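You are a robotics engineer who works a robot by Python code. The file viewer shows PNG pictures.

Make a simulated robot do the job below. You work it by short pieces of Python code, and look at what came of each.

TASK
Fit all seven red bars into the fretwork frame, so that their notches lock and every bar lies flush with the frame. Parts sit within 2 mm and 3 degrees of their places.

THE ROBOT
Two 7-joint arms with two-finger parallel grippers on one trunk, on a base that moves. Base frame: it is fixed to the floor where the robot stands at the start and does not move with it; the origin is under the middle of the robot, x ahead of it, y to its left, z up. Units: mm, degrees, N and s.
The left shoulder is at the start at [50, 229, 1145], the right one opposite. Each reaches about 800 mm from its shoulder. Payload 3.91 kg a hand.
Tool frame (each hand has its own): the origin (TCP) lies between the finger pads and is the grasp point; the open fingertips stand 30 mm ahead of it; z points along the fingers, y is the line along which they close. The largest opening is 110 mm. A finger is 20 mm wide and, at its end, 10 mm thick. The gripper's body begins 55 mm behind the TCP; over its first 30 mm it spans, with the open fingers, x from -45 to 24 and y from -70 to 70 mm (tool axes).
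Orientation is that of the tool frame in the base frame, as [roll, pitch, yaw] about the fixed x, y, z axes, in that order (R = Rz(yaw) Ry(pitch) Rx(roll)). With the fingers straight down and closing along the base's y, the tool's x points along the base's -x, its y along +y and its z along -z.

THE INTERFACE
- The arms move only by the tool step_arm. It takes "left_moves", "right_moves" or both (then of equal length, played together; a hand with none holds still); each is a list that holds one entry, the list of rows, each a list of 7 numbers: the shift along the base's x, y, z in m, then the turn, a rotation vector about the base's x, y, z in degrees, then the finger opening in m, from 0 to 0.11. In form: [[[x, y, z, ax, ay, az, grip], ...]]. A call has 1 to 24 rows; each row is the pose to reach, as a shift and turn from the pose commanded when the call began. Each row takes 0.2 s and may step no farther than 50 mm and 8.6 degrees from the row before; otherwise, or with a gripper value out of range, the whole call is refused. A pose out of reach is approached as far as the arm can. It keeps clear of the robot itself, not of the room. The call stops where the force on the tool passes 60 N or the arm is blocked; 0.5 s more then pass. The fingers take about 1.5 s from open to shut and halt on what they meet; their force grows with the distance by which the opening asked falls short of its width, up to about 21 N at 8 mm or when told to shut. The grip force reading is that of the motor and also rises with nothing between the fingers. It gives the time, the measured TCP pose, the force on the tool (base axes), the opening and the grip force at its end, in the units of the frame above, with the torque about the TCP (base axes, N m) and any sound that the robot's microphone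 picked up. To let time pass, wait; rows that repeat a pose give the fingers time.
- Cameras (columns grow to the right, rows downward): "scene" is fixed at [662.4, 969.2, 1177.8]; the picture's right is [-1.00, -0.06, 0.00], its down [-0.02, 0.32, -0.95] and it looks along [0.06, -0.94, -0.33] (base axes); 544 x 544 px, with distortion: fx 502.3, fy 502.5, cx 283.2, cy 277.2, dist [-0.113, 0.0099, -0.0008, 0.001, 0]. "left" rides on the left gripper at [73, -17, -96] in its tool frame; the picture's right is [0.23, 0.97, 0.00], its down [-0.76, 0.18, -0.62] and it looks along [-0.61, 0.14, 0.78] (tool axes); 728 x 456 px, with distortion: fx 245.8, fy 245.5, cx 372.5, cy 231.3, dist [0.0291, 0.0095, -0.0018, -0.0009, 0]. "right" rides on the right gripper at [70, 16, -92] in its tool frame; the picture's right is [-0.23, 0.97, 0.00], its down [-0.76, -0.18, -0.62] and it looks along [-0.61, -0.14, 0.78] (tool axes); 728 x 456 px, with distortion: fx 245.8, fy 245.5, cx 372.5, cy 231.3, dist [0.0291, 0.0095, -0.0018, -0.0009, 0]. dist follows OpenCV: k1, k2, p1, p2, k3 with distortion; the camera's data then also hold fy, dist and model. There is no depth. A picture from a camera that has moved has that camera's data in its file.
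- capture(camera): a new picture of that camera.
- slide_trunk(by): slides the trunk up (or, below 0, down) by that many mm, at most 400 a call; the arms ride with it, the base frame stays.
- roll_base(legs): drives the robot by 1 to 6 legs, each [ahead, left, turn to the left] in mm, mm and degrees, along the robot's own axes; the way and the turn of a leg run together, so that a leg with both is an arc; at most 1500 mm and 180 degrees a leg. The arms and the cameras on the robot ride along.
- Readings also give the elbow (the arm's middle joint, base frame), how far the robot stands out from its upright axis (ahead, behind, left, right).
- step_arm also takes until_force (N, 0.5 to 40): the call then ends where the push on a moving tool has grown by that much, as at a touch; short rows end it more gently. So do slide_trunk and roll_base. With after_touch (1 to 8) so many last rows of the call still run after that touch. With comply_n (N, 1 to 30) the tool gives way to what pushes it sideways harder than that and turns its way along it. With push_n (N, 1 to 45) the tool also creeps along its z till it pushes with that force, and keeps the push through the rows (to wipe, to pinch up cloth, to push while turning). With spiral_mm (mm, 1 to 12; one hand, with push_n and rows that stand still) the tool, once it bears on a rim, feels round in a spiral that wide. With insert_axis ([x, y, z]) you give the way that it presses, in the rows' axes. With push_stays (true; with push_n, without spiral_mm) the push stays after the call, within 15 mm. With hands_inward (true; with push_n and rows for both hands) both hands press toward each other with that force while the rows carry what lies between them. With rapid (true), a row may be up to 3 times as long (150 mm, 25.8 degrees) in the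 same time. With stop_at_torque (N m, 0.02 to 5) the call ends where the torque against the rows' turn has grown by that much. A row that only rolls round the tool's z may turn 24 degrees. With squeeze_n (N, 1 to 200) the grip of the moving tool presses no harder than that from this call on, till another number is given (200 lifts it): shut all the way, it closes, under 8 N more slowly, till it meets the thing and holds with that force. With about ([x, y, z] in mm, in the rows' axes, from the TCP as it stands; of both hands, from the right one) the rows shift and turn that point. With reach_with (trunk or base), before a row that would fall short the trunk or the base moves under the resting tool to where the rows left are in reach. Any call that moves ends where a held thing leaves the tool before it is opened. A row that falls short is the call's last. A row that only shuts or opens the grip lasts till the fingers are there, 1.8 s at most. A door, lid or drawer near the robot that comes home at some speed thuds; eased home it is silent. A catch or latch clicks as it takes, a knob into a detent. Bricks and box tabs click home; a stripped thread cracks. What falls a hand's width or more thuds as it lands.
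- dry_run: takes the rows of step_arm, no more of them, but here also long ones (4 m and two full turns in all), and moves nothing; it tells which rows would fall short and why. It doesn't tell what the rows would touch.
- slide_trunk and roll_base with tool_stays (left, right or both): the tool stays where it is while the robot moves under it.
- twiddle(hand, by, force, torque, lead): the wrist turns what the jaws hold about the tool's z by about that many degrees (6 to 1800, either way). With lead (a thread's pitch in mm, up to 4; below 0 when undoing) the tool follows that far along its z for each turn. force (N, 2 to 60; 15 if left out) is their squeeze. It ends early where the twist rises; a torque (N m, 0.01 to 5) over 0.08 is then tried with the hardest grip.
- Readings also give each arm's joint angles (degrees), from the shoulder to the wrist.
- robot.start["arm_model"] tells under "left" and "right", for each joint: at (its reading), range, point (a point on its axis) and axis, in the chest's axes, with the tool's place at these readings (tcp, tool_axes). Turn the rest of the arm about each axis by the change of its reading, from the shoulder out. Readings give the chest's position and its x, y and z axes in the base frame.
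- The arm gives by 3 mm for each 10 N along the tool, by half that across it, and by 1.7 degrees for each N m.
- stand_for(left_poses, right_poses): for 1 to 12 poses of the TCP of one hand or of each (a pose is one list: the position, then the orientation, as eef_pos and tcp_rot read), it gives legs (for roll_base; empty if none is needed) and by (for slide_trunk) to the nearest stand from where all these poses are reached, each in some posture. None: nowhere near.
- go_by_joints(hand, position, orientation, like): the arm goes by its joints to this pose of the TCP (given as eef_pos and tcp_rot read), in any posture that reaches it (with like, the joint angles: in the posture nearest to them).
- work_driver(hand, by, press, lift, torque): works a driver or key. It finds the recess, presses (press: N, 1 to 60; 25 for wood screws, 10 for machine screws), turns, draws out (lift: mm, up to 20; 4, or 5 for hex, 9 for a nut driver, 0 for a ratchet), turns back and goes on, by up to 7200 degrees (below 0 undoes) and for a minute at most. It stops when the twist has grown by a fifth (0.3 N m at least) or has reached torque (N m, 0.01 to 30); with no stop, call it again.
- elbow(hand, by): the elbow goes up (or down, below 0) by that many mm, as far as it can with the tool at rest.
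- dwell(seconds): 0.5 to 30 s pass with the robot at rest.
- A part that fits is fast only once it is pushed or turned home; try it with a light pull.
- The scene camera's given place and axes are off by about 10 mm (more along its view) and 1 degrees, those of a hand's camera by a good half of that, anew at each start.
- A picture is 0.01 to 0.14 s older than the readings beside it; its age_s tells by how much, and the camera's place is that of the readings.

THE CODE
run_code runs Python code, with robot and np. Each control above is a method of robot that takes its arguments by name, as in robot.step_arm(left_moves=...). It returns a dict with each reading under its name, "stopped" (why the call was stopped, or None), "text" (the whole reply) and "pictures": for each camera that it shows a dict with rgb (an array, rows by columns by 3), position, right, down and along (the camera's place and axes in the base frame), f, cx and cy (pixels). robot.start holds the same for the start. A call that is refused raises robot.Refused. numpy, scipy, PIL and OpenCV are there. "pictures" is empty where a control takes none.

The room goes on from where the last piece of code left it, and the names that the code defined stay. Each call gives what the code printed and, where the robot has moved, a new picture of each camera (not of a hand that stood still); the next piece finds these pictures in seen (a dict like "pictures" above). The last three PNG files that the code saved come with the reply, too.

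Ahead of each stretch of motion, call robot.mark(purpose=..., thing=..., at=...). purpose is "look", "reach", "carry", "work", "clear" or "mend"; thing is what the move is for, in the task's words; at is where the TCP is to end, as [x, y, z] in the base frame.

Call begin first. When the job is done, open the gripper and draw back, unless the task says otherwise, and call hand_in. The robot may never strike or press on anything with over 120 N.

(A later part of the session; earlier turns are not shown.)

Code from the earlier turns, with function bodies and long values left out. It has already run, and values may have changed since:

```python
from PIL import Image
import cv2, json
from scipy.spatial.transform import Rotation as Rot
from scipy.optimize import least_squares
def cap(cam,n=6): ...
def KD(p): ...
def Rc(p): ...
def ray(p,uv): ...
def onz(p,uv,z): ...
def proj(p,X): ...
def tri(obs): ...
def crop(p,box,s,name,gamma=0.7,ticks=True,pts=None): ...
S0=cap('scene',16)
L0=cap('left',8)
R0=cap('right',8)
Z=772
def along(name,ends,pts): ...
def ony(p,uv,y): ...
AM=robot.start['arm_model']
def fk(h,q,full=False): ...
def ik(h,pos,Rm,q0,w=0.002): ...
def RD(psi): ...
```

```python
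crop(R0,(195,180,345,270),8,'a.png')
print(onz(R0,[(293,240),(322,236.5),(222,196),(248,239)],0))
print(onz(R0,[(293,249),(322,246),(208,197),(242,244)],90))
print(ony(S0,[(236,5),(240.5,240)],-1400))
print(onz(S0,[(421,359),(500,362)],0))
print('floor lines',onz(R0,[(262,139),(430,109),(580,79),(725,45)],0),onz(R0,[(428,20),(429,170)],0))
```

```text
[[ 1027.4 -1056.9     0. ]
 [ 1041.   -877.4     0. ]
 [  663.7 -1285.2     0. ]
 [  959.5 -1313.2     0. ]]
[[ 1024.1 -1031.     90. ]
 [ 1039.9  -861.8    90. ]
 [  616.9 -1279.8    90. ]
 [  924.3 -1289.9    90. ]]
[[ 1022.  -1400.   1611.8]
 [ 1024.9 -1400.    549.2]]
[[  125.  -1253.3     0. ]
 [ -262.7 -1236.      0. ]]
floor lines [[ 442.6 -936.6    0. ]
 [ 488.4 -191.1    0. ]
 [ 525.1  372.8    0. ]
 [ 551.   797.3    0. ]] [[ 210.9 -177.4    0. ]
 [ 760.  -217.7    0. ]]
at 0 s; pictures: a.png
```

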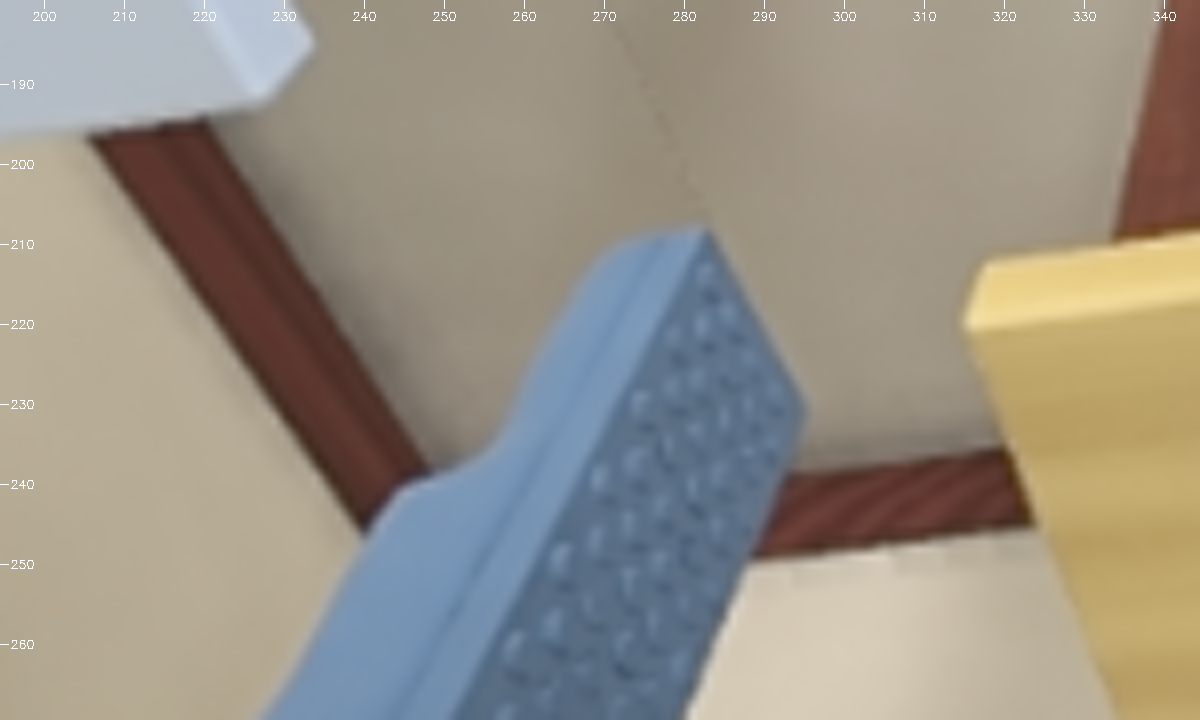

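```python
def Rz(a): return Rot.from_euler('z',a,degrees=True).as_matrix()
def Ry(a): return Rot.from_euler('y',a,degrees=True).as_matrix()
def test(bx,by,hd,cz):
    print('stand',bx,by,hd,cz)
    for n,p,psi,tilt in [('S1',(898,-228),-108,0),('pS1',(615,25-51),-3,0),('LA',(805,-222),-94,0),('pLA',(685,-78),-93,0),('S2',(843,173),-94,0),('pS2',(620,-182),-93,0),('LB',(1040,56),-93,-12),('pLB',(558,-73),-93,0),('S3',(690,325),-90,0),('pS3',(630,23),-93,0),('LC',(730,368),-90,0),('S4',(982,129),-81,0)]:
        pos=Rz(-hd)@(np.array([*p,787])-[bx,by,cz]); R=Rz(-hd)@Ry(tilt)@RD(psi)
        q,e=ik('left',pos,R,np.array([70,45,-70,100,75,-95,0.]))
        print(' ',n,q,round(e,1),Rz(hd)@fk('left',q,True)[2][3]+[bx,by,cz])
test(270,-60,-32,1064); test(270,-20,-35,1044)
```

```text
stand 270 -60 -32 1064
  S1 [ 78.   17.8 -81.   44.6  78.2 -85.5 -49.7] 0.0 [ 724.4   15.9 1004.4]
  pS1 [ 61.4  63.9 -82.  141.   68.3 -88.4 105.5] 0.0 [692.5 264.1 992.8]
  LA [ 76.8  27.9 -85.   76.4  79.  -86.1 -13.7] 0.0 [ 735.5   69.5 1001.2]
  pLA [ 70.6  55.8 -85.6 123.4  74.5 -86.2   6.7] 0.0 [ 716.7  219.9 1002.1]
  S2 [ 61.6  88.9 -77.   99.8  86.8 -75.  -50.7] 0.0 [ 618.8  357.1 1055.8]
  pS2 [ 75.8  32.4 -91.6 116.5  75.2 -87.2  23.6] 0.0 [736.7  94.4 996.8]
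  LB [ 72.1  48.4 -71.9  46.4  72.4 -74.6 -63.4] 0.0 [ 729.1  181.7 1002.3]
  pLB [ 70.4  47.  -93.8 142.1  67.5 -89.6  34.7] 0.0 [726.9 175.6 986.9]
  S3 [ 66.8 125.7 -97.8 118.3  89.5 -60.2 -66.2] 0.0 [ 444.   411.8 1126.3]
  pS3 [ 59.4  77.1 -81.3 143.2  69.  -82.8   5.9] 0.0 [ 657.4  319.1 1021.6]
  LC [ 71.5 121.3 -98.5 104.8  93.5 -64.1 -76. ] 0.0 [ 462.9  413.9 1107. ]
  S4 [ 68.6  60.8 -71.   56.8  81.3 -84.5 -54.3] 0.0 [ 706.7  245.4 1008.8]
stand 270 -20 -35 1044
  S1 [ 80.5  14.9 -80.9  38.6  79.1 -86.9 -49.8] 0.0 [723.7  16.1 996.8]
  pS1 [ 69.5  59.2 -85.  139.7  73.6 -89.7 112. ] 0.0 [724.5 254.  984. ]
  LA [ 79.8  25.6 -85.5  72.3  81.2 -87.3 -12.5] 0.0 [741.4  71.3 994.3]
  pLA [ 75.5  52.6 -86.8 121.7  78.1 -87.5  11. ] 0.0 [738.7 217.4 994. ]
  S2 [ 63.6  90.  -75.8 103.8  87.  -78.1 -44.9] 0.0 [ 636.   381.7 1039.8]
  pS2 [ 79.6  29.3 -91.2 112.3  79.2 -87.6  25.3] 0.0 [745.   91.  993.2]
  LB [ 72.   49.9 -68.2  50.4  69.5 -78.6 -58.7] 0.0 [739.9 205.4 984.9]
  pLB [ 77.2  42.  -94.3 139.1  74.  -88.9  39.7] 0.0 [747.2 160.5 988.5]
  S3 [ 67.5 129.6 -95.2 125.   88.9 -63.3 -59.9] 0.0 [ 448.2  441.9 1111.9]
  pS3 [ 65.9  72.3 -82.4 143.2  73.4 -86.6  12.9] 0.0 [ 693.8  315.9 1000.3]
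  LC [ 71.9 125.9 -95.9 112.1  92.3 -67.  -69.8] 0.0 [ 463.7  444.8 1093.4]
  S4 [ 70.4  63.2 -71.5  61.8  81.9 -86.6 -48.6] 0.0 [718.7 272.7 997.4]
at 0 s; pictures: none, as the robot has not moved
```

```python
def leg(dx,dy,th):
    t=np.radians(th)
    if abs(t)<1e-6: return [dx,dy,0]
    V=np.array([[np.sin(t),-(1-np.cos(t))],[1-np.cos(t),np.sin(t)]])/t
    a=np.linalg.solve(V,[dx,dy]); return [float(a[0]),float(a[1]),th]
robot.mark(purpose='reach',thing='first red bar',at=[733,-92,1039])
r=robot.roll_base(legs=[leg(266,-25,-34)]); print(r['text'])
S1=cap('scene',8);L1=cap('left',8);R1=cap('right',8)
crop(S1,(330,100,544,460),3,'a.png')
```

```text
clock: 6.3
left_eef_pos: [723.6, -79.6, 1040.2]
left_tcp_rot: [-180.0, 0.0, 147.0]
left_contact_force: [0.3, 0.2, -0.2]
left_wrist_torque: [0.02, -0.01, 0.02]
left_finger_gap: 109.9
left_gripper_force: 0.1
left_joint angles: [78.3, 45.5, -59.1, 109.7, 89.7, -113.9, 62.0]
left_elbow: [727.7, 190.3, 1109.8]
right_eef_pos: [266.6, -487.3, 1039.6]
right_tcp_rot: [180.0, 0.0, 146.9]
right_contact_force: [0.2, 0.0, -0.4]
right_wrist_torque: [0.0, -0.02, 0.01]
right_finger_gap: 110.0
right_gripper_force: 0.0
right_joint angles: [54.9, 105.6, -40.2, 133.5, -72.7, 95.0, -147.4]
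right_elbow: [-32.6, -466.3, 1201.2]
trunk travel left (down, up): [-365.0, 138.0]
robot x, y, heading: [257.9, -18.4, -33.0]
stands out: [470.0, 295.0, 509.0, 599.0]
chest position: [256.7, -20.2, 1144.3]
chest axes: [[0.838, -0.5457, 0.0], [0.5457, 0.838, 0.0], [0.0, 0.0, 1.0]]
stops so far: 1
stopped in leg 1: the robot was blocked (the scanner: something stands in the base's way); the commanded pose is now the measured one
at 6 s; pictures: scene, right, left, a.png
```

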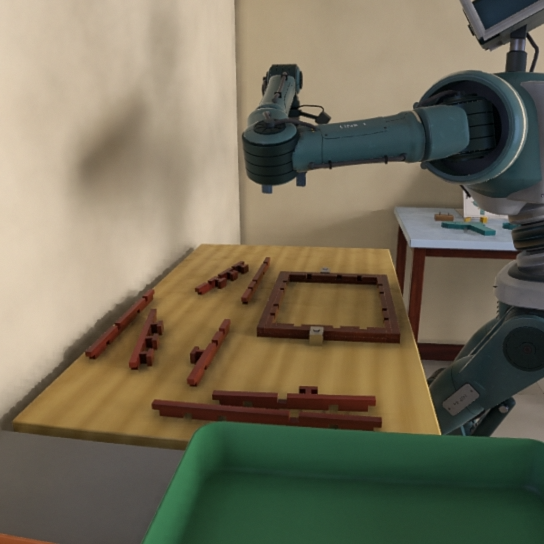

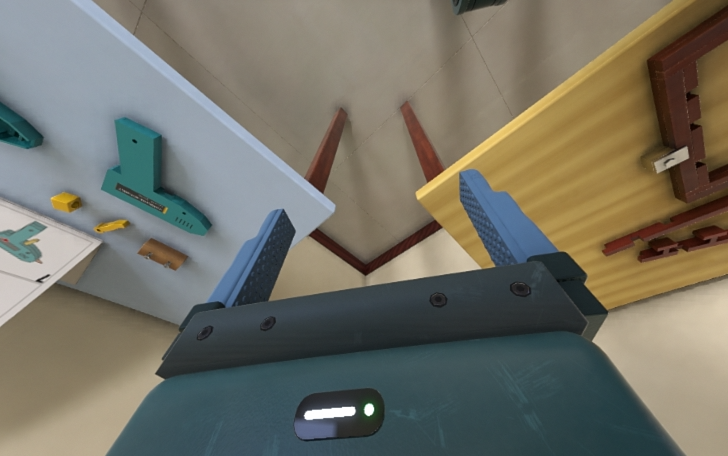

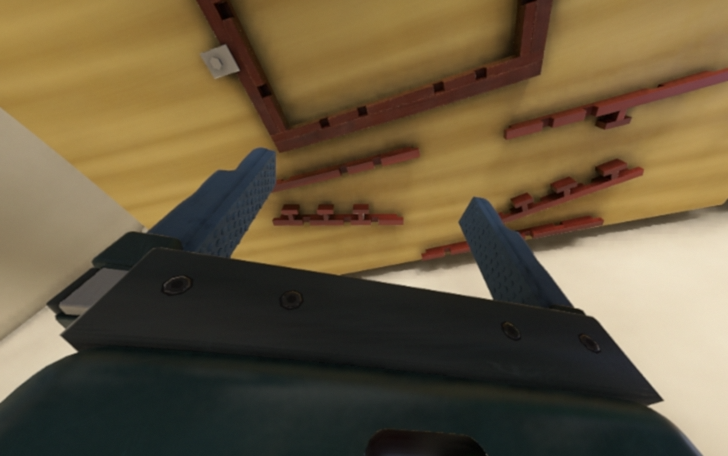

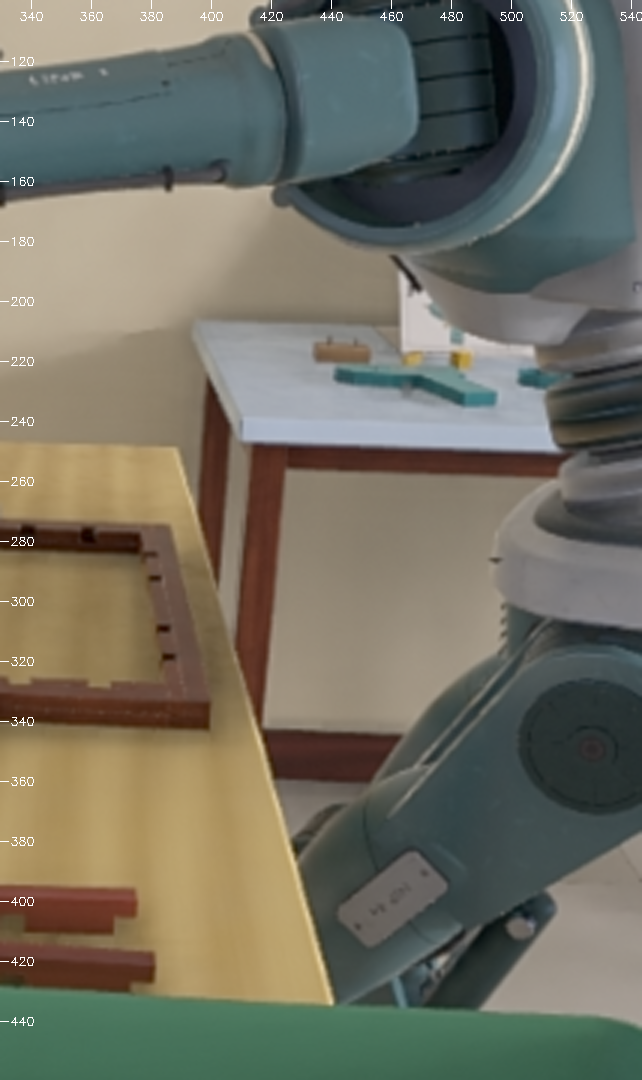

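```python
B=np.array([257.3,-19.3,0]);HD=-33.0
def onside(p,uv,s):
    d=ray(p,uv); o=np.array(p['position']); n=Rz(HD)[:,1]
    X=o+d*((s-(o-B)@n)/(d@n))[:,None]; return (X-B)@Rz(HD)
for s in (70,90,110): print(s,'hip',onside(S1,[(527,349)],s),'thigh edge',onside(S1,[(505,325),(460,372),(432,392)],s).ravel(),'knee',ony(S0,[(513,418)],s))
print('far edge',onside(S1,[(495,319),(455,362),(428,382)],-60))
print('corner',tri([(S1,(240.5,240)),(R1,(367,277))]),onz(R1,[(365,263),(435,221)],0))
crop(R1,(290,150,480,300),7,'a.png');crop(L1,(255,135,435,240),8,'b.png');crop(L1,(480,60,728,250),6,'c.png')
```

```text
70 hip [[-68.3  70.  730.7]] thigh edge [-19.2  70.  769.8  56.5  70.  639.  112.2  70.  569.3] knee [[235.8  70.  564.8]]
90 hip [[-71.   90.  739.8]] thigh edge [-22.9  90.  778.1  51.3  90.  650.  105.9  90.  581.7] knee [[245.3  90.  578.5]]
110 hip [[-73.6 110.  748.9]] thigh edge [-26.5 110.  786.5  46.1 110.  661.   99.5 110.  594.2] knee [[254.8 110.  592.1]]
far edge [[ 28.4 -60.  724.4]
 [105.8 -60.  590.3]
 [167.1 -60.  513.4]]
corner (array([  854.5, -1022.4,   552.3]), [array([27.4, 23. ]), array([18.9, 32.1])]) [[  991.5 -1315.      0. ]
 [ 1047.   -787.5     0. ]]
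at 6 s; pictures: a.png, b.png, c.png
```

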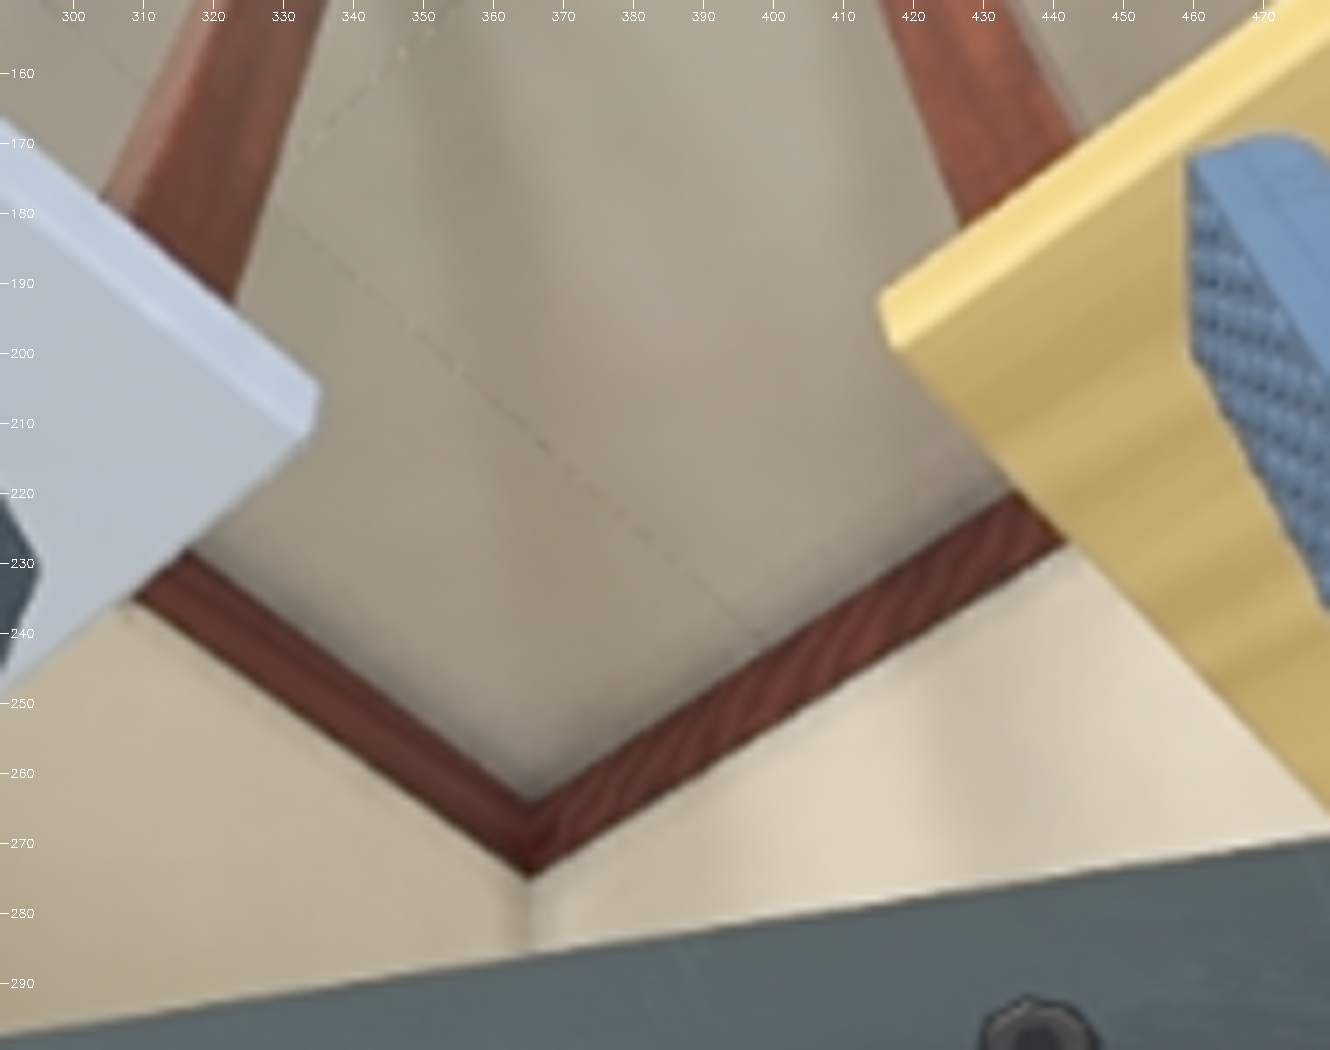

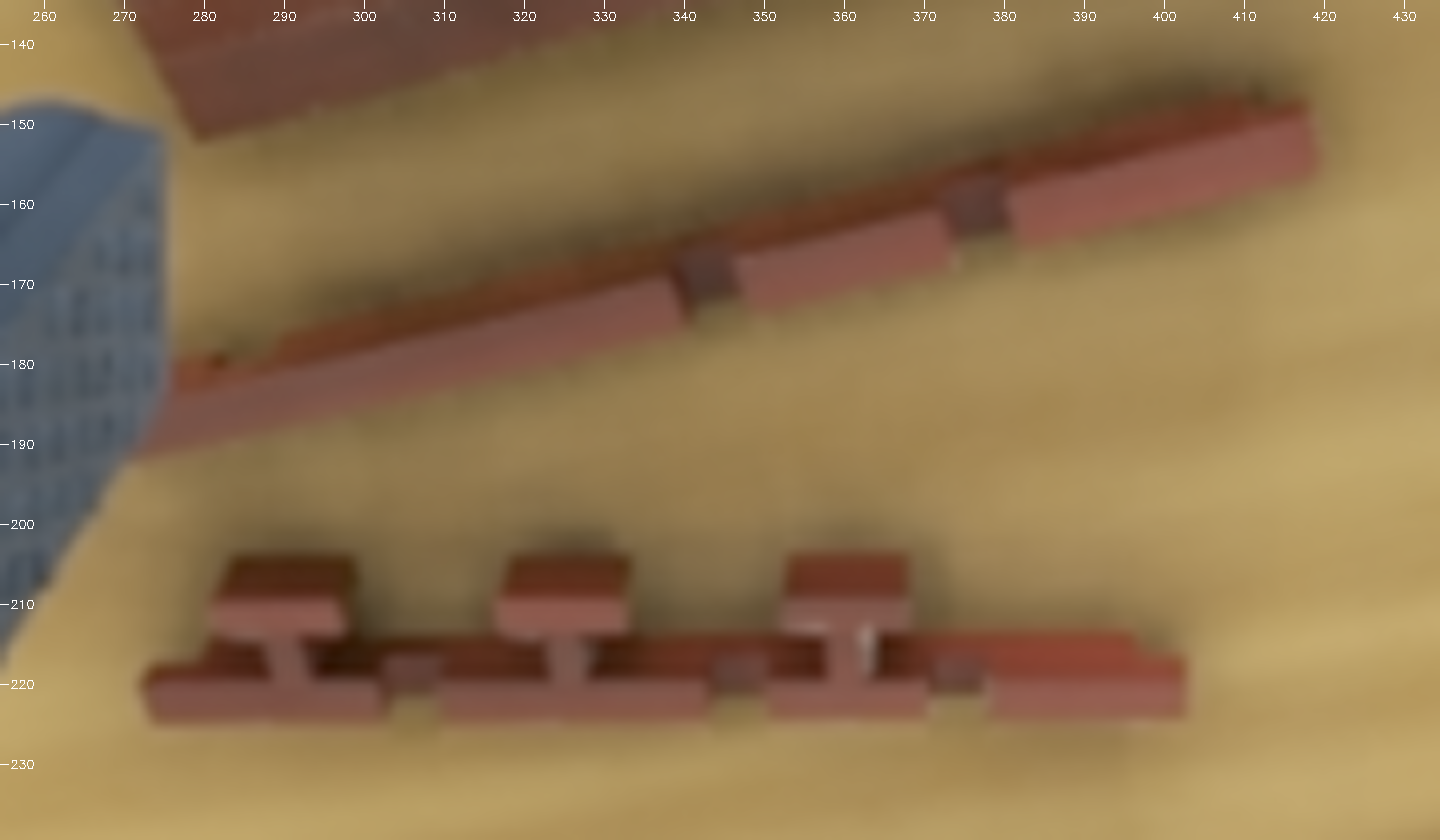

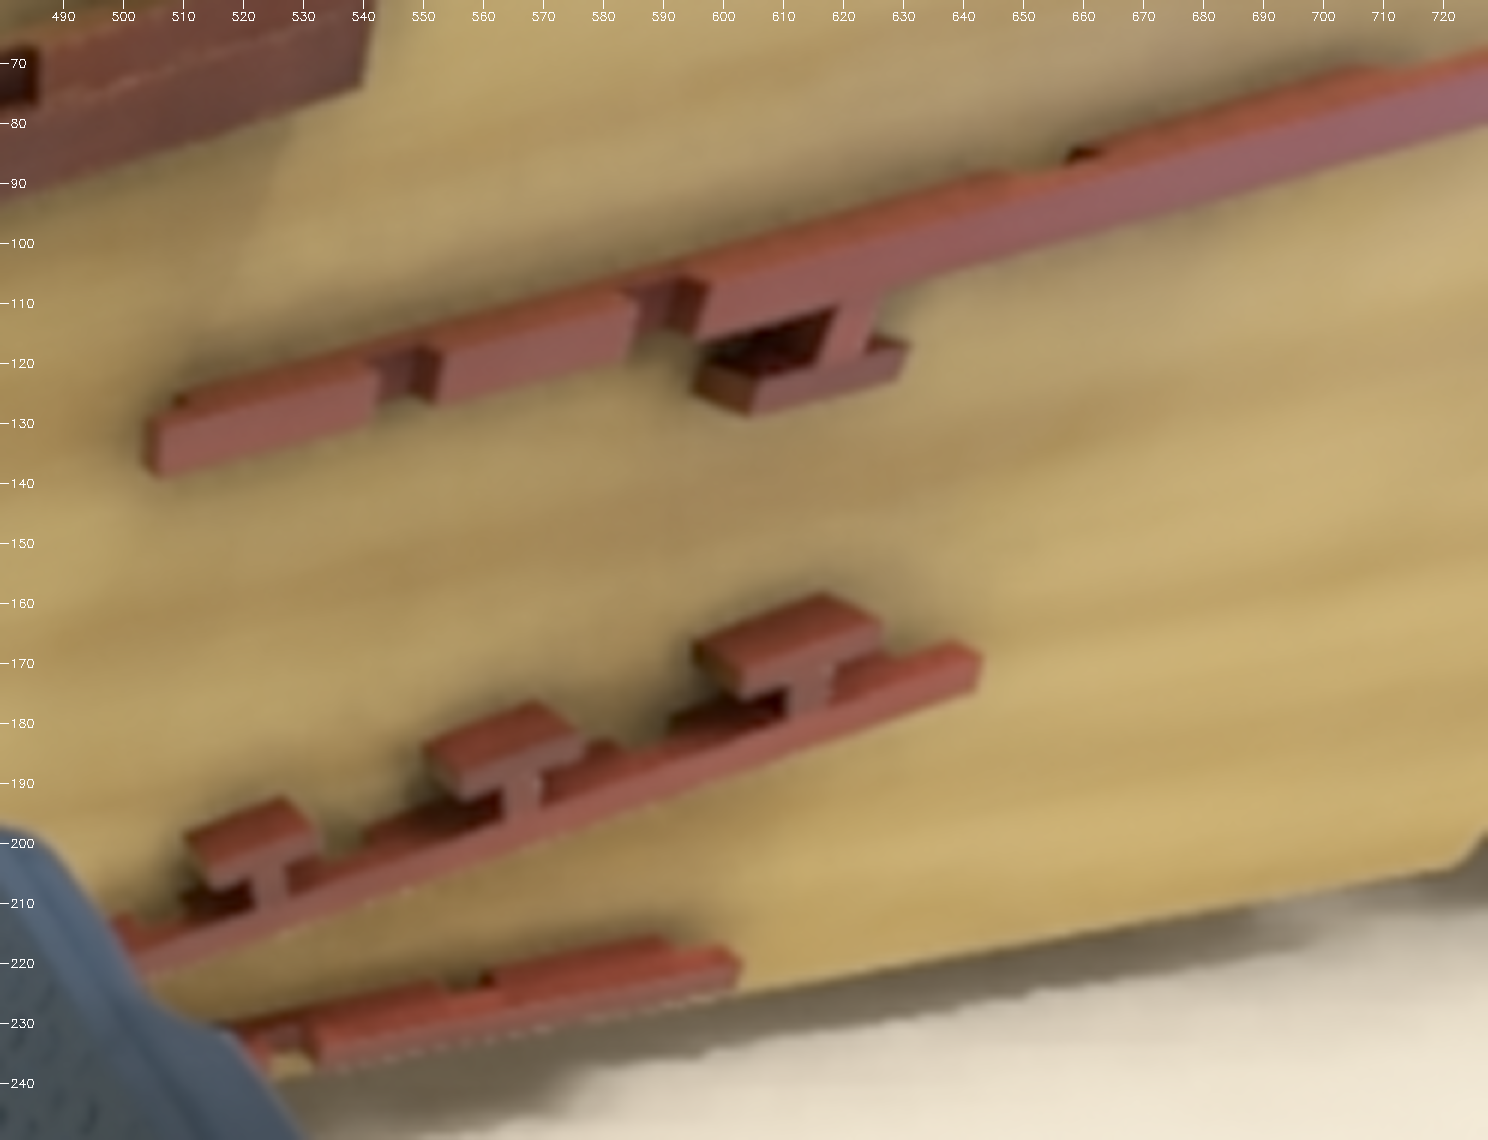

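```python
lib=r'''
from scipy.ndimage import map_coordinates, gaussian_filter1d
def T4(R,t):
    M=np.eye(4);M[:3,:3]=R;M[:3,3]=t;return M
def D6(v): return T4(Rot.from_rotvec(np.radians(v[3:6])).as_matrix(),v[:3])
def ap(M,X): return X@M[:3,:3].T+M[:3,3]
NOT={'S1':'uuu','S2':'uud','S3':'dud','S4':'ddd','LA':'uudu','LB':'dudu','LC':'dudd'}
TS={'S1':(-1,[0,1,2]),'S2':(-1,[1]),'S3':(1,[1]),'S4':(1,[0,1,2])}
def boxes(n,P):
    ax,ay,fw,H,sd,sw,w,Ls,Ll,tl,nw,hd,st,sl,hw,ht=P['shape']; xs=P['xs'];ys=P['ys'];B=[]
    def segs(a,b,cs,wd):
        e=[a]+[v for c in cs for v in (c-wd/2,c+wd/2)]+[b]; return list(zip(e[::2],e[1::2]))
    if n=='F':
        for s in (1,-1):
            def sg(a,b): return sorted((s*a,s*b))
            B.append([*sg(ax+sd,ax+fw),-ay-fw,ay+fw,-H,0]); B.append([-ax-sd,ax+sd,*sg(ay+sd,ay+fw),-H,0])
            B.append([*sg(ax,ax+sd),-ay-sd,ay+sd,-H,-hd]); B.append([-ax,ax,*sg(ay,ay+sd),-H,-hd])
            for a,b in segs(-ay-sd,ay+sd,ys,sw): B.append([*sg(ax,ax+sd),a,b,-hd,0])
            for a,b in segs(-ax,ax,xs,sw): B.append([a,b,*sg(ay,ay+sd),-hd,0])
        for s in (1,-1): B.append([-15,15,*sorted((s*(ay+fw-7),s*(ay+fw+25))),-H,7])
    else:
        L,cs=(Ls,xs) if n[0]=='S' else (Ll,ys)
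        for a,b in segs(-L/2,L/2,[c for c,k in zip(cs,NOT[n]) if k=='u'],nw): B.append([a,b,-w/2,w/2,-hd,0])
        for a,b in segs(-L/2+tl,L/2-tl,[c for c,k in zip(cs,NOT[n]) if k=='d'],nw): B.append([a,b,-w/2,w/2,-H,-hd])
        if n in TS:
            s,ii=TS[n]
            for i in ii:
                c=P['tx'][i]; B.append([c-st/2,c+st/2,*sorted((s*w/2,s*(w/2+sl))),-H,0]); B.append([c-hw/2,c+hw/2,*sorted((s*(w/2+sl),s*(w/2+sl+ht))),-H,0])
    return np.array(B).reshape(-1,3,2)
def inside(B,X): return ((X[:,None,:]>B[None,:,:,0]-1e-6)&(X[:,None,:]<B[None,:,:,1]+1e-6)).all(2).any(1)
def samples(n,P,step=2.):
    B=boxes(n,P); I=[];Fr=[];A=[]
    for i,b in enumerate(B[:-2] if n=='F' else B):
        for a in range(3):
            k=max(1,int((b[a,1]-b[a,0])/step)); o=[j for j in range(3) if j!=a]
            for u in (0,1):
                for v in (0,1):
                    f=np.zeros((k,3));f[:,a]=(np.arange(k)+.5)/k;f[:,o[0]]=u;f[:,o[1]]=v; Fr.append(f);I+=[i]*k;A+=[a]*k
    I=np.array(I);Fr=np.vstack(Fr);A=np.array(A);X=B[I,:,0]+Fr*(B[I,:,1]-B[I,:,0]);E=np.eye(3)
    cnt=sum(inside(B,X+.05*(s*E[(A+1)%3]+t*E[(A+2)%3])).astype(int) for s in (1,-1) for t in (1,-1))
    k=cnt==1; return I[k],Fr[k],A[k],X[k]
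def camT(v,P):
    p=v['p']; M=T4(Rc(p).T,p['position'])@D6(P['mount_'+v['cam']])
    if 'n_'+v['id'] in P:
        d=P['n_'+v['id']]; M=T4(Rot.from_rotvec(np.radians(d[3:])).as_matrix()@M[:3,:3],M[:3,3]+d[:3])
    return M
def camP(v,P):
    M=camT(v,P); p=dict(v['p']); p['position']=M[:3,3]; p['right'],p['down'],p['along']=M[:3,:3].T
    k=P['intr_'+v['cam']]; p['f']=p['f']+k[0];p['fy']=p['fy']+k[0]+k[4];p['cx']=p['cx']+k[1];p['cy']=p['cy']+k[2];p['dist']=np.array(p['dist'])+[k[3]*.01,0,0,0,0]
    return p
def objT(key,v,P):
    q=P[key]
    if key.startswith('h_'): return v['tool']@T4(np.diag([-1.,1,-1]),[0,0,0])@T4(Rot.from_euler('xyz',q[3:],degrees=True).as_matrix(),q[:3])
    if len(q)==3: return T4(Rz(q[2]),[q[0],q[1],P['ztop'][0]])
    return objT('F',v,P)@T4(Rot.from_euler('xyz',q[3:],degrees=True).as_matrix(),q[:3])
def cast(v,P,o,d):
    best=np.full(len(d),np.inf); fid=np.zeros(len(d),int)
    for j,(n,key) in enumerate(v['objs'].items()):
        Mi=np.linalg.inv(objT(key,v,P)); oo=ap(Mi,o[None])[0]; dd=d@Mi[:3,:3].T; dd[np.abs(dd)<1e-12]=1e-12; inv=1/dd
        Bx=boxes(n,P)
        a=(Bx[:,:,0].min(0)-oo)*inv;c=(Bx[:,:,1].max(0)-oo)*inv; idx=np.nonzero(np.minimum(a,c).max(1)<np.maximum(a,c).min(1))[0]; inv=inv[idx]
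        for bi,b in enumerate(Bx):
            a=(b[:,0]-oo)*inv;c=(b[:,1]-oo)*inv; lo=np.minimum(a,c); t0=lo.max(1);t1=np.maximum(a,c).min(1)
            h=(t0<t1)&(t0>0)&(t0<best[idx]); best[idx[h]]=t0[h]; fid[idx[h]]=999 if (n=='F' and bi>=len(Bx)-2) else 1+lo[h].argmax(1)+4*j
    return best,fid
def classes(v):
    if 'cls' not in v:
        a=cv2.GaussianBlur(v['p']['avg'].astype(np.float32),(0,0),.6); r,g,b=a[...,0]+1,a[...,1]+1,a[...,2]+1
        c=np.zeros(r.shape,np.uint8); c[(g/r>.66)&(g/r<.97)&(b/g<.76)&(r>35)]=1; c[(g/r<.64)]=2; v['cls']=c
    return v['cls']
def match(v,P,rng=2.5,only=None,step=2.):
    p=camP(v,P); o=p['position']; lum=v['p']['avg']@[.299,.587,.114]; Hh,W=lum.shape; cl=classes(v); out=v.setdefault('m',{})
    mg={'scene':1.6,'left':2.5,'right':2.}[v['cam']]
    for n,key in v['objs'].items():
        if only and n not in only: continue
        out.pop(n,None)
        I,Fr,A,X=samples(n,P,step); M=objT(key,v,P); Xw=ap(M,X); dist=np.linalg.norm(Xw-o,axis=1); uv=proj(p,Xw)
        k=((Xw-o)@p['along']>.4*dist)&(uv[:,0]>7)&(uv[:,0]<W-8)&(uv[:,1]>7)&(uv[:,1]<Hh-8)
        if not k.any(): continue
        I,Fr,A,Xw,uv,dist=[z[k] for z in (I,Fr,A,Xw,uv,dist)]
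        t,_=cast(v,P,o,(Xw-o)/dist[:,None]); k=t>dist-.3
        if not k.any(): continue
        I,Fr,A,Xw,uv,dist=[z[k] for z in (I,Fr,A,Xw,uv,dist)]
        tg=proj(p,Xw+M[:3,:3].T[A]*.1)-uv; sc=np.linalg.norm(tg,axis=1)*10; tg/=np.linalg.norm(tg,axis=1)[:,None]; nr=np.c_[-tg[:,1],tg[:,0]]
        fa=lambda s,l=0: cast(v,P,o,ray(p,uv+s*nr+l*tg))[1]
        f1,f2=fa(.15),fa(-.15); nr[(f2==0)]*=-1
        k=((f1==0)^(f2==0))
        for l in (-mg,mg):
            for s in (.3,mg,): k&=fa(s,l)==0
            a,b=fa(-.3,l),fa(-mg,l); k&=(a>0)&(a<999)&(b>0)&((a==b)|(not v.get('strict',True)))
        k&=fa(mg*1.5)==0
        if not k.any(): continue
        I,Fr,uv,tg,nr,sc=[z[k] for z in (I,Fr,uv,tg,nr,sc)]
        s=np.arange(-rng-2,rng+2.01,.1); pr=0
        if 'spl' not in v:
            from scipy.ndimage import spline_filter; v['spl']=spline_filter(lum)
        for l in (-.7,0,.7):
            Q=uv[:,None]+s[None,:,None]*nr[:,None]+l*tg[:,None]; pr=pr+map_coordinates(v['spl'],[Q[...,1],Q[...,0]],order=3,prefilter=False,mode='nearest')/3
        g=gaussian_filter1d(pr,5,axis=1,order=1)*10; g[:,:20]=0;g[:,-20:]=0; j=g.argmax(1); gm=g.max(1); q=uv+s[j][:,None]*nr
        def c_at(z): return cl[np.clip(np.round(z[:,1]).astype(int),0,Hh-1),np.clip(np.round(z[:,0]).astype(int),0,W-1)]
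        k=(j>20)&(j<len(s)-21)&(gm>2.5)&(c_at(q+(mg+.5)*nr)==1)&(c_at(q-(mg+.5)*nr)!=1)
        a=v['p']['avg'];z=np.round(q-(mg+.5)*nr).astype(int); z=a[np.clip(z[:,1],0,Hh-1),np.clip(z[:,0],0,W-1)]; k&=z[:,0]>1.25*z[:,1]
        if k.any(): out[n]=dict(I=I[k],Fr=Fr[k],q=q[k],nr=nr[k],w=np.sqrt(np.clip(sc[k]*step/3,0,1))*np.clip(gm[k]/10,.3,1))
def vres(v,P,raw=False):
    p=camP(v,P); R={}
    for n,m in v.get('m',{}).items():
        B=boxes(n,P);I=m['I']; X=B[I,:,0]+m['Fr']*(B[I,:,1]-B[I,:,0])
        e=((proj(p,ap(objT(v['objs'][n],v,P),X))-m['q'])*m['nr']).sum(1)-P['bias_'+v['cam']][0]
        R[n]=e if raw else e*m['w']/.3
    if raw: return R
    R=list(R.values())
    for n,X,uv in v.get('pts',[]): R.append((proj(p,ap(objT(v['objs'][n],v,P),np.array([X(P)],float)))[0]-uv)/1.)
    return np.concatenate(R) if R else np.zeros(0)
def solve(views,P,free,it=6,verbose=True):
    idx={};k=0
    for f in free: idx[f]=k;k+=len(P[f])
    for _ in range(it):
        Hs=np.eye(k)*1e-6;g=np.zeros(k)
        for v in views:
            r=vres(v,P)
            if not len(r): continue
            dep=[f for f in free if f in ('shape','xs','ys','tx','ztop','F','n_'+v['id']) or f.endswith('_'+v['cam']) or f in v['objs'].values()]
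            J=[];cols=[]
            for f in dep:
                for i in range(len(P[f])):
                    P[f][i]+=1e-3;J.append((vres(v,P)-r)/1e-3);P[f][i]-=1e-3;cols.append(idx[f]+i)
            if not J: continue
            J=np.array(J);w=1/(1+(r/(1.5 if 'm' in v else 5))**2); Hs[np.ix_(cols,cols)]+=(J*w)@J.T;g[cols]+=J@(w*r)
        for f in free:
            if f in PRI:
                m,s=PRI[f];c=idx[f]+np.arange(len(P[f]));Hs[c,c]+=1/np.array(s,float)**2;g[c]+=(P[f]-m)/np.array(s,float)**2
        d=-np.linalg.solve(Hs,g)
        for f in free:P[f]+=d[idx[f]:idx[f]+len(P[f])]
        if np.abs(d).max()<3e-3:break
    sd=np.sqrt(np.diag(np.linalg.inv(Hs)))
    return {f:sd[idx[f]:idx[f]+len(P[f])] for f in free}
def show(v,P,box=None,s=2,name='a.png',gamma=.7,pts=True):
    p=camP(v,P);o=p['position'];Hh,W=p['rgb'].shape[:2];box=box or (0,0,W,Hh)
    a=crop(v['p'],box,s,None,gamma)
    def dot(uv,c):
        z=np.round((uv-box[:2]+.5)*s-.5).astype(int);k=(z[:,0]>=0)&(z[:,1]>=0)&(z[:,0]<a.shape[1])&(z[:,1]<a.shape[0]);a[z[k,1],z[k,0]]=c
    for n,key in v['objs'].items():
        X=ap(objT(key,v,P),samples(n,P,.7)[3]);dist=np.linalg.norm(X-o,axis=1);k=(X-o)@p['along']>.4*dist;X=X[k];dist=dist[k]
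        if len(X):
            t,_=cast(v,P,o,(X-o)/dist[:,None]);dot(proj(p,X[t>dist-.3]),(0,255,255))
        if pts and n in v.get('m',{}): dot(v['m'][n]['q'],(0,0,255))
    Image.fromarray(a).save(name)
def addview(id,cam,p,objs,tool=None,noise=(.15,.02)):
    v=dict(id=id,cam=cam,p=p,objs=dict(objs),tool=tool);V[id]=v
    if cam!='scene': P['n_'+id]=np.zeros(6);PRI['n_'+id]=(0,[noise[0]]*3+[noise[1]]*3)
    return v
def stats(views):
    for v in views: print(v['id'],{n:(len(e),round(float(np.median(np.abs(e))),2)) for n,e in vres(v,P,True).items()})
'''
exec(lib)
A=lambda *a:np.array(a,float)
P=dict(shape=A(110,150,22,18,11,13.5,12,240,320,11,13.5,9,8,17,28,8),xs=A(-66,-15,60),ys=A(-102,-51,51,102),tx=A(-40,22,84),ztop=A(772),F=A(625,-72,-3.2),
 S1=A(898,-228,-108.6),S2=A(843,173,85.6),S3=A(690,325,179.7),S4=A(982,129,99),LA=A(805,-222,-93.9),LB=A(1048,56,-92.9),LC=A(730,368,-3.8))
PRI={'shape':(P['shape'].copy(),[3]*16),'xs':(P['xs'].copy(),[3]*3),'ys':(P['ys'].copy(),[3]*4),'tx':(P['tx'].copy(),[3]*3)}
for c,k in (('scene',1),('left',.6),('right',.6)):
    P['mount_'+c]=np.zeros(6);PRI['mount_'+c]=(0,A(7,7,12,.7,.7,.7)*k);P['intr_'+c]=np.zeros(5);PRI['intr_'+c]=(0,[.5,.5,.5,.1,.1]);P['bias_'+c]=np.zeros(1);PRI['bias_'+c]=(0,[.1])
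V={};OB={n:n for n in ['F','S1','S2','S3','S4','LA','LB','LC']}
for i,c,p in [('S0','scene',S0),('L0','left',L0),('R0','right',R0),('L1','left',L1),('R1','right',R1)]: addview(i,c,p,OB)
oc=lambda a,b:(lambda P:[a*(P['shape'][0]+P['shape'][2]),b*(P['shape'][1]+P['shape'][2]),0])
ic=lambda a,b:(lambda P:[a*P['shape'][0],b*P['shape'][1],0])
se=lambda a,b:(lambda P:[a*P['shape'][7]/2,b*6,0]); le=lambda a,b:(lambda P:[a*P['shape'][8]/2,b*6,0])
V['S0']['pts']=[('F',oc(1,1),(256.5,326.7)),('F',oc(1,-1),(280,270.7)),('F',oc(-1,1),(399.3,333.3)),('F',oc(-1,-1),(385.7,274.3)),('F',ic(-1,-1),(376.3,277.2)),('F',ic(1,-1),(289,274.2)),('F',ic(-1,1),(384.5,327.3)),('F',ic(1,1),(271.5,322.7)),
 ('LA',le(-1,0),(244,298)),('LA',le(1,0),(267.5,256.6)),('LB',le(-1,0),(88,351)),('LB',le(1,0),(151.5,289)),('LC',le(1,0),(152.3,400.3)),('LC',le(-1,0),(380.5,418)),('S1',se(-1,0),(196.7,288)),('S1',se(1,0),(241.7,260.7)),('S2',se(1,0),(190.5,378.5)),('S2',se(-1,0),(227,318.7)),('S3',se(-1,0),(212.5,391)),('S3',se(1,0),(374.5,397)),('S4',se(1,0),(132.5,361.5)),('S4',se(-1,0),(153,308.4))]
V['L0']['pts']=[('F',oc(1,1),(292.5,264)),('F',oc(1,-1),(83.5,224.5)),('F',oc(-1,1),(313,141)),('F',ic(-1,-1),(17.5,71)),('F',ic(1,-1),(97,216)),('F',ic(-1,1),(292,155)),('F',ic(1,1),(281,252.5)),('S3',se(1,0),(435,212))]
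V['R0']['pts']=[('F',oc(1,1),(643.5,290)),('F',ic(1,1),(635,283.5)),('F',ic(-1,1),(703,200)),('S2',se(-1,-1),(612,309.3)),('S4',se(1,-1),(684,329.5))]
V['L1']['pts']=[('F',oc(1,-1),(279,152)),('F',oc(1,1),(540,74)),('S1',se(-1,1),(402.5,224)),('S1',se(1,1),(273.5,225)),('LA',le(-1,1),(419.5,156)),('S2',se(-1,-1),(506,139)),('S4',se(1,-1),(641.5,174.5)),('LB',le(-1,1),(602,224))]
V['R1']['pts']=[('F',oc(1,-1),(686,203)),('F',oc(-1,-1),(661,72))]
np.set_printoptions(precision=2)
sd=solve(V.values(),P,['shape','ztop','mount_scene','mount_left','mount_right']+list(OB),it=20)
for k in sd: print(k,P[k],sd[k] if len(P[k])<7 else '')
for v in V.values(): print(v['id'],vres(v,P))
show(V['L1'],P,name='a.png');show(V['S0'],P,(70,235,420,445),4,'b.png');show(V['L0'],P,name='c.png')
```

```text
shape [107.01 151.33  25.39  18.    11.    13.5   12.   236.15 319.91  11.    13.5    9.     8.    17.    28.     8.  ] 
ztop [776.67] [4.33]
mount_scene [-0.85 13.52 -3.93  0.49  0.1   0.21] [5.22 4.55 6.52 0.14 0.23 0.18]
mount_left [-3.8   5.7   4.99 -0.38  0.35 -0.64] [2.88 3.1  3.86 0.25 0.19 0.17]
mount_right [ -6.86  -4.34 -18.58  -0.05  -0.     0.07] [2.97 3.21 4.43 0.24 0.27 0.3 ]
F [624.66 -54.    -3.28] [2.76 2.66 0.23]
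S1 [ 892.24 -209.44 -108.43] [3.72 3.33 0.65]
S2 [838.5  195.82  85.78] [3.72 3.84 0.56]
S3 [689.35 347.53 178.81] [3.54 4.26 0.83]
S4 [975.23 149.01  99.12] [4.22 4.25 0.63]
LA [ 801.37 -201.4   -94.07] [3.65 3.31 0.62]
LB [1040.43   75.32  -92.26] [4.5  4.51 0.57]
LC [728.41 389.16  -4.3 ] [3.72 4.69 0.7 ]
S0 [ 0.25  0.57  0.03 -0.19 -0.12  0.32 -0.41 -0.25 -0.69 -0.3  -0.13 -0.27 -0.18  0.11  0.45 -0.19 -0.12 -0.66 -0.    0.22  0.32  0.25  0.01 -0.22
  0.    0.   -0.    0.    0.34 -0.22  0.71 -0.16 -0.03  0.53  0.04  0.1  -0.42 -0.17  0.15  0.45 -0.15  0.17 -0.01 -0.24]
L0 [ 0.9   0.11  0.38 -0.8  -1.22  1.89 -0.29 -0.49 -0.1   0.01  0.14 -0.87  0.81  0.69 -0.22 -0.48]
R0 [ 0.11 -0.19  0.61  0.2  -0.66  1.41  0.58 -0.28 -0.42 -0.23]
L1 [ 0.56  1.06 -0.64 -0.96  0.06  0.29  0.38  0.37  0.08 -0.11 -0.57  0.24  0.15 -0.17  0.17  0.48]
R1 [ 0.45  2.06 -0.82 -3.12]
at 6 s; pictures: a.png, b.png, c.png
```

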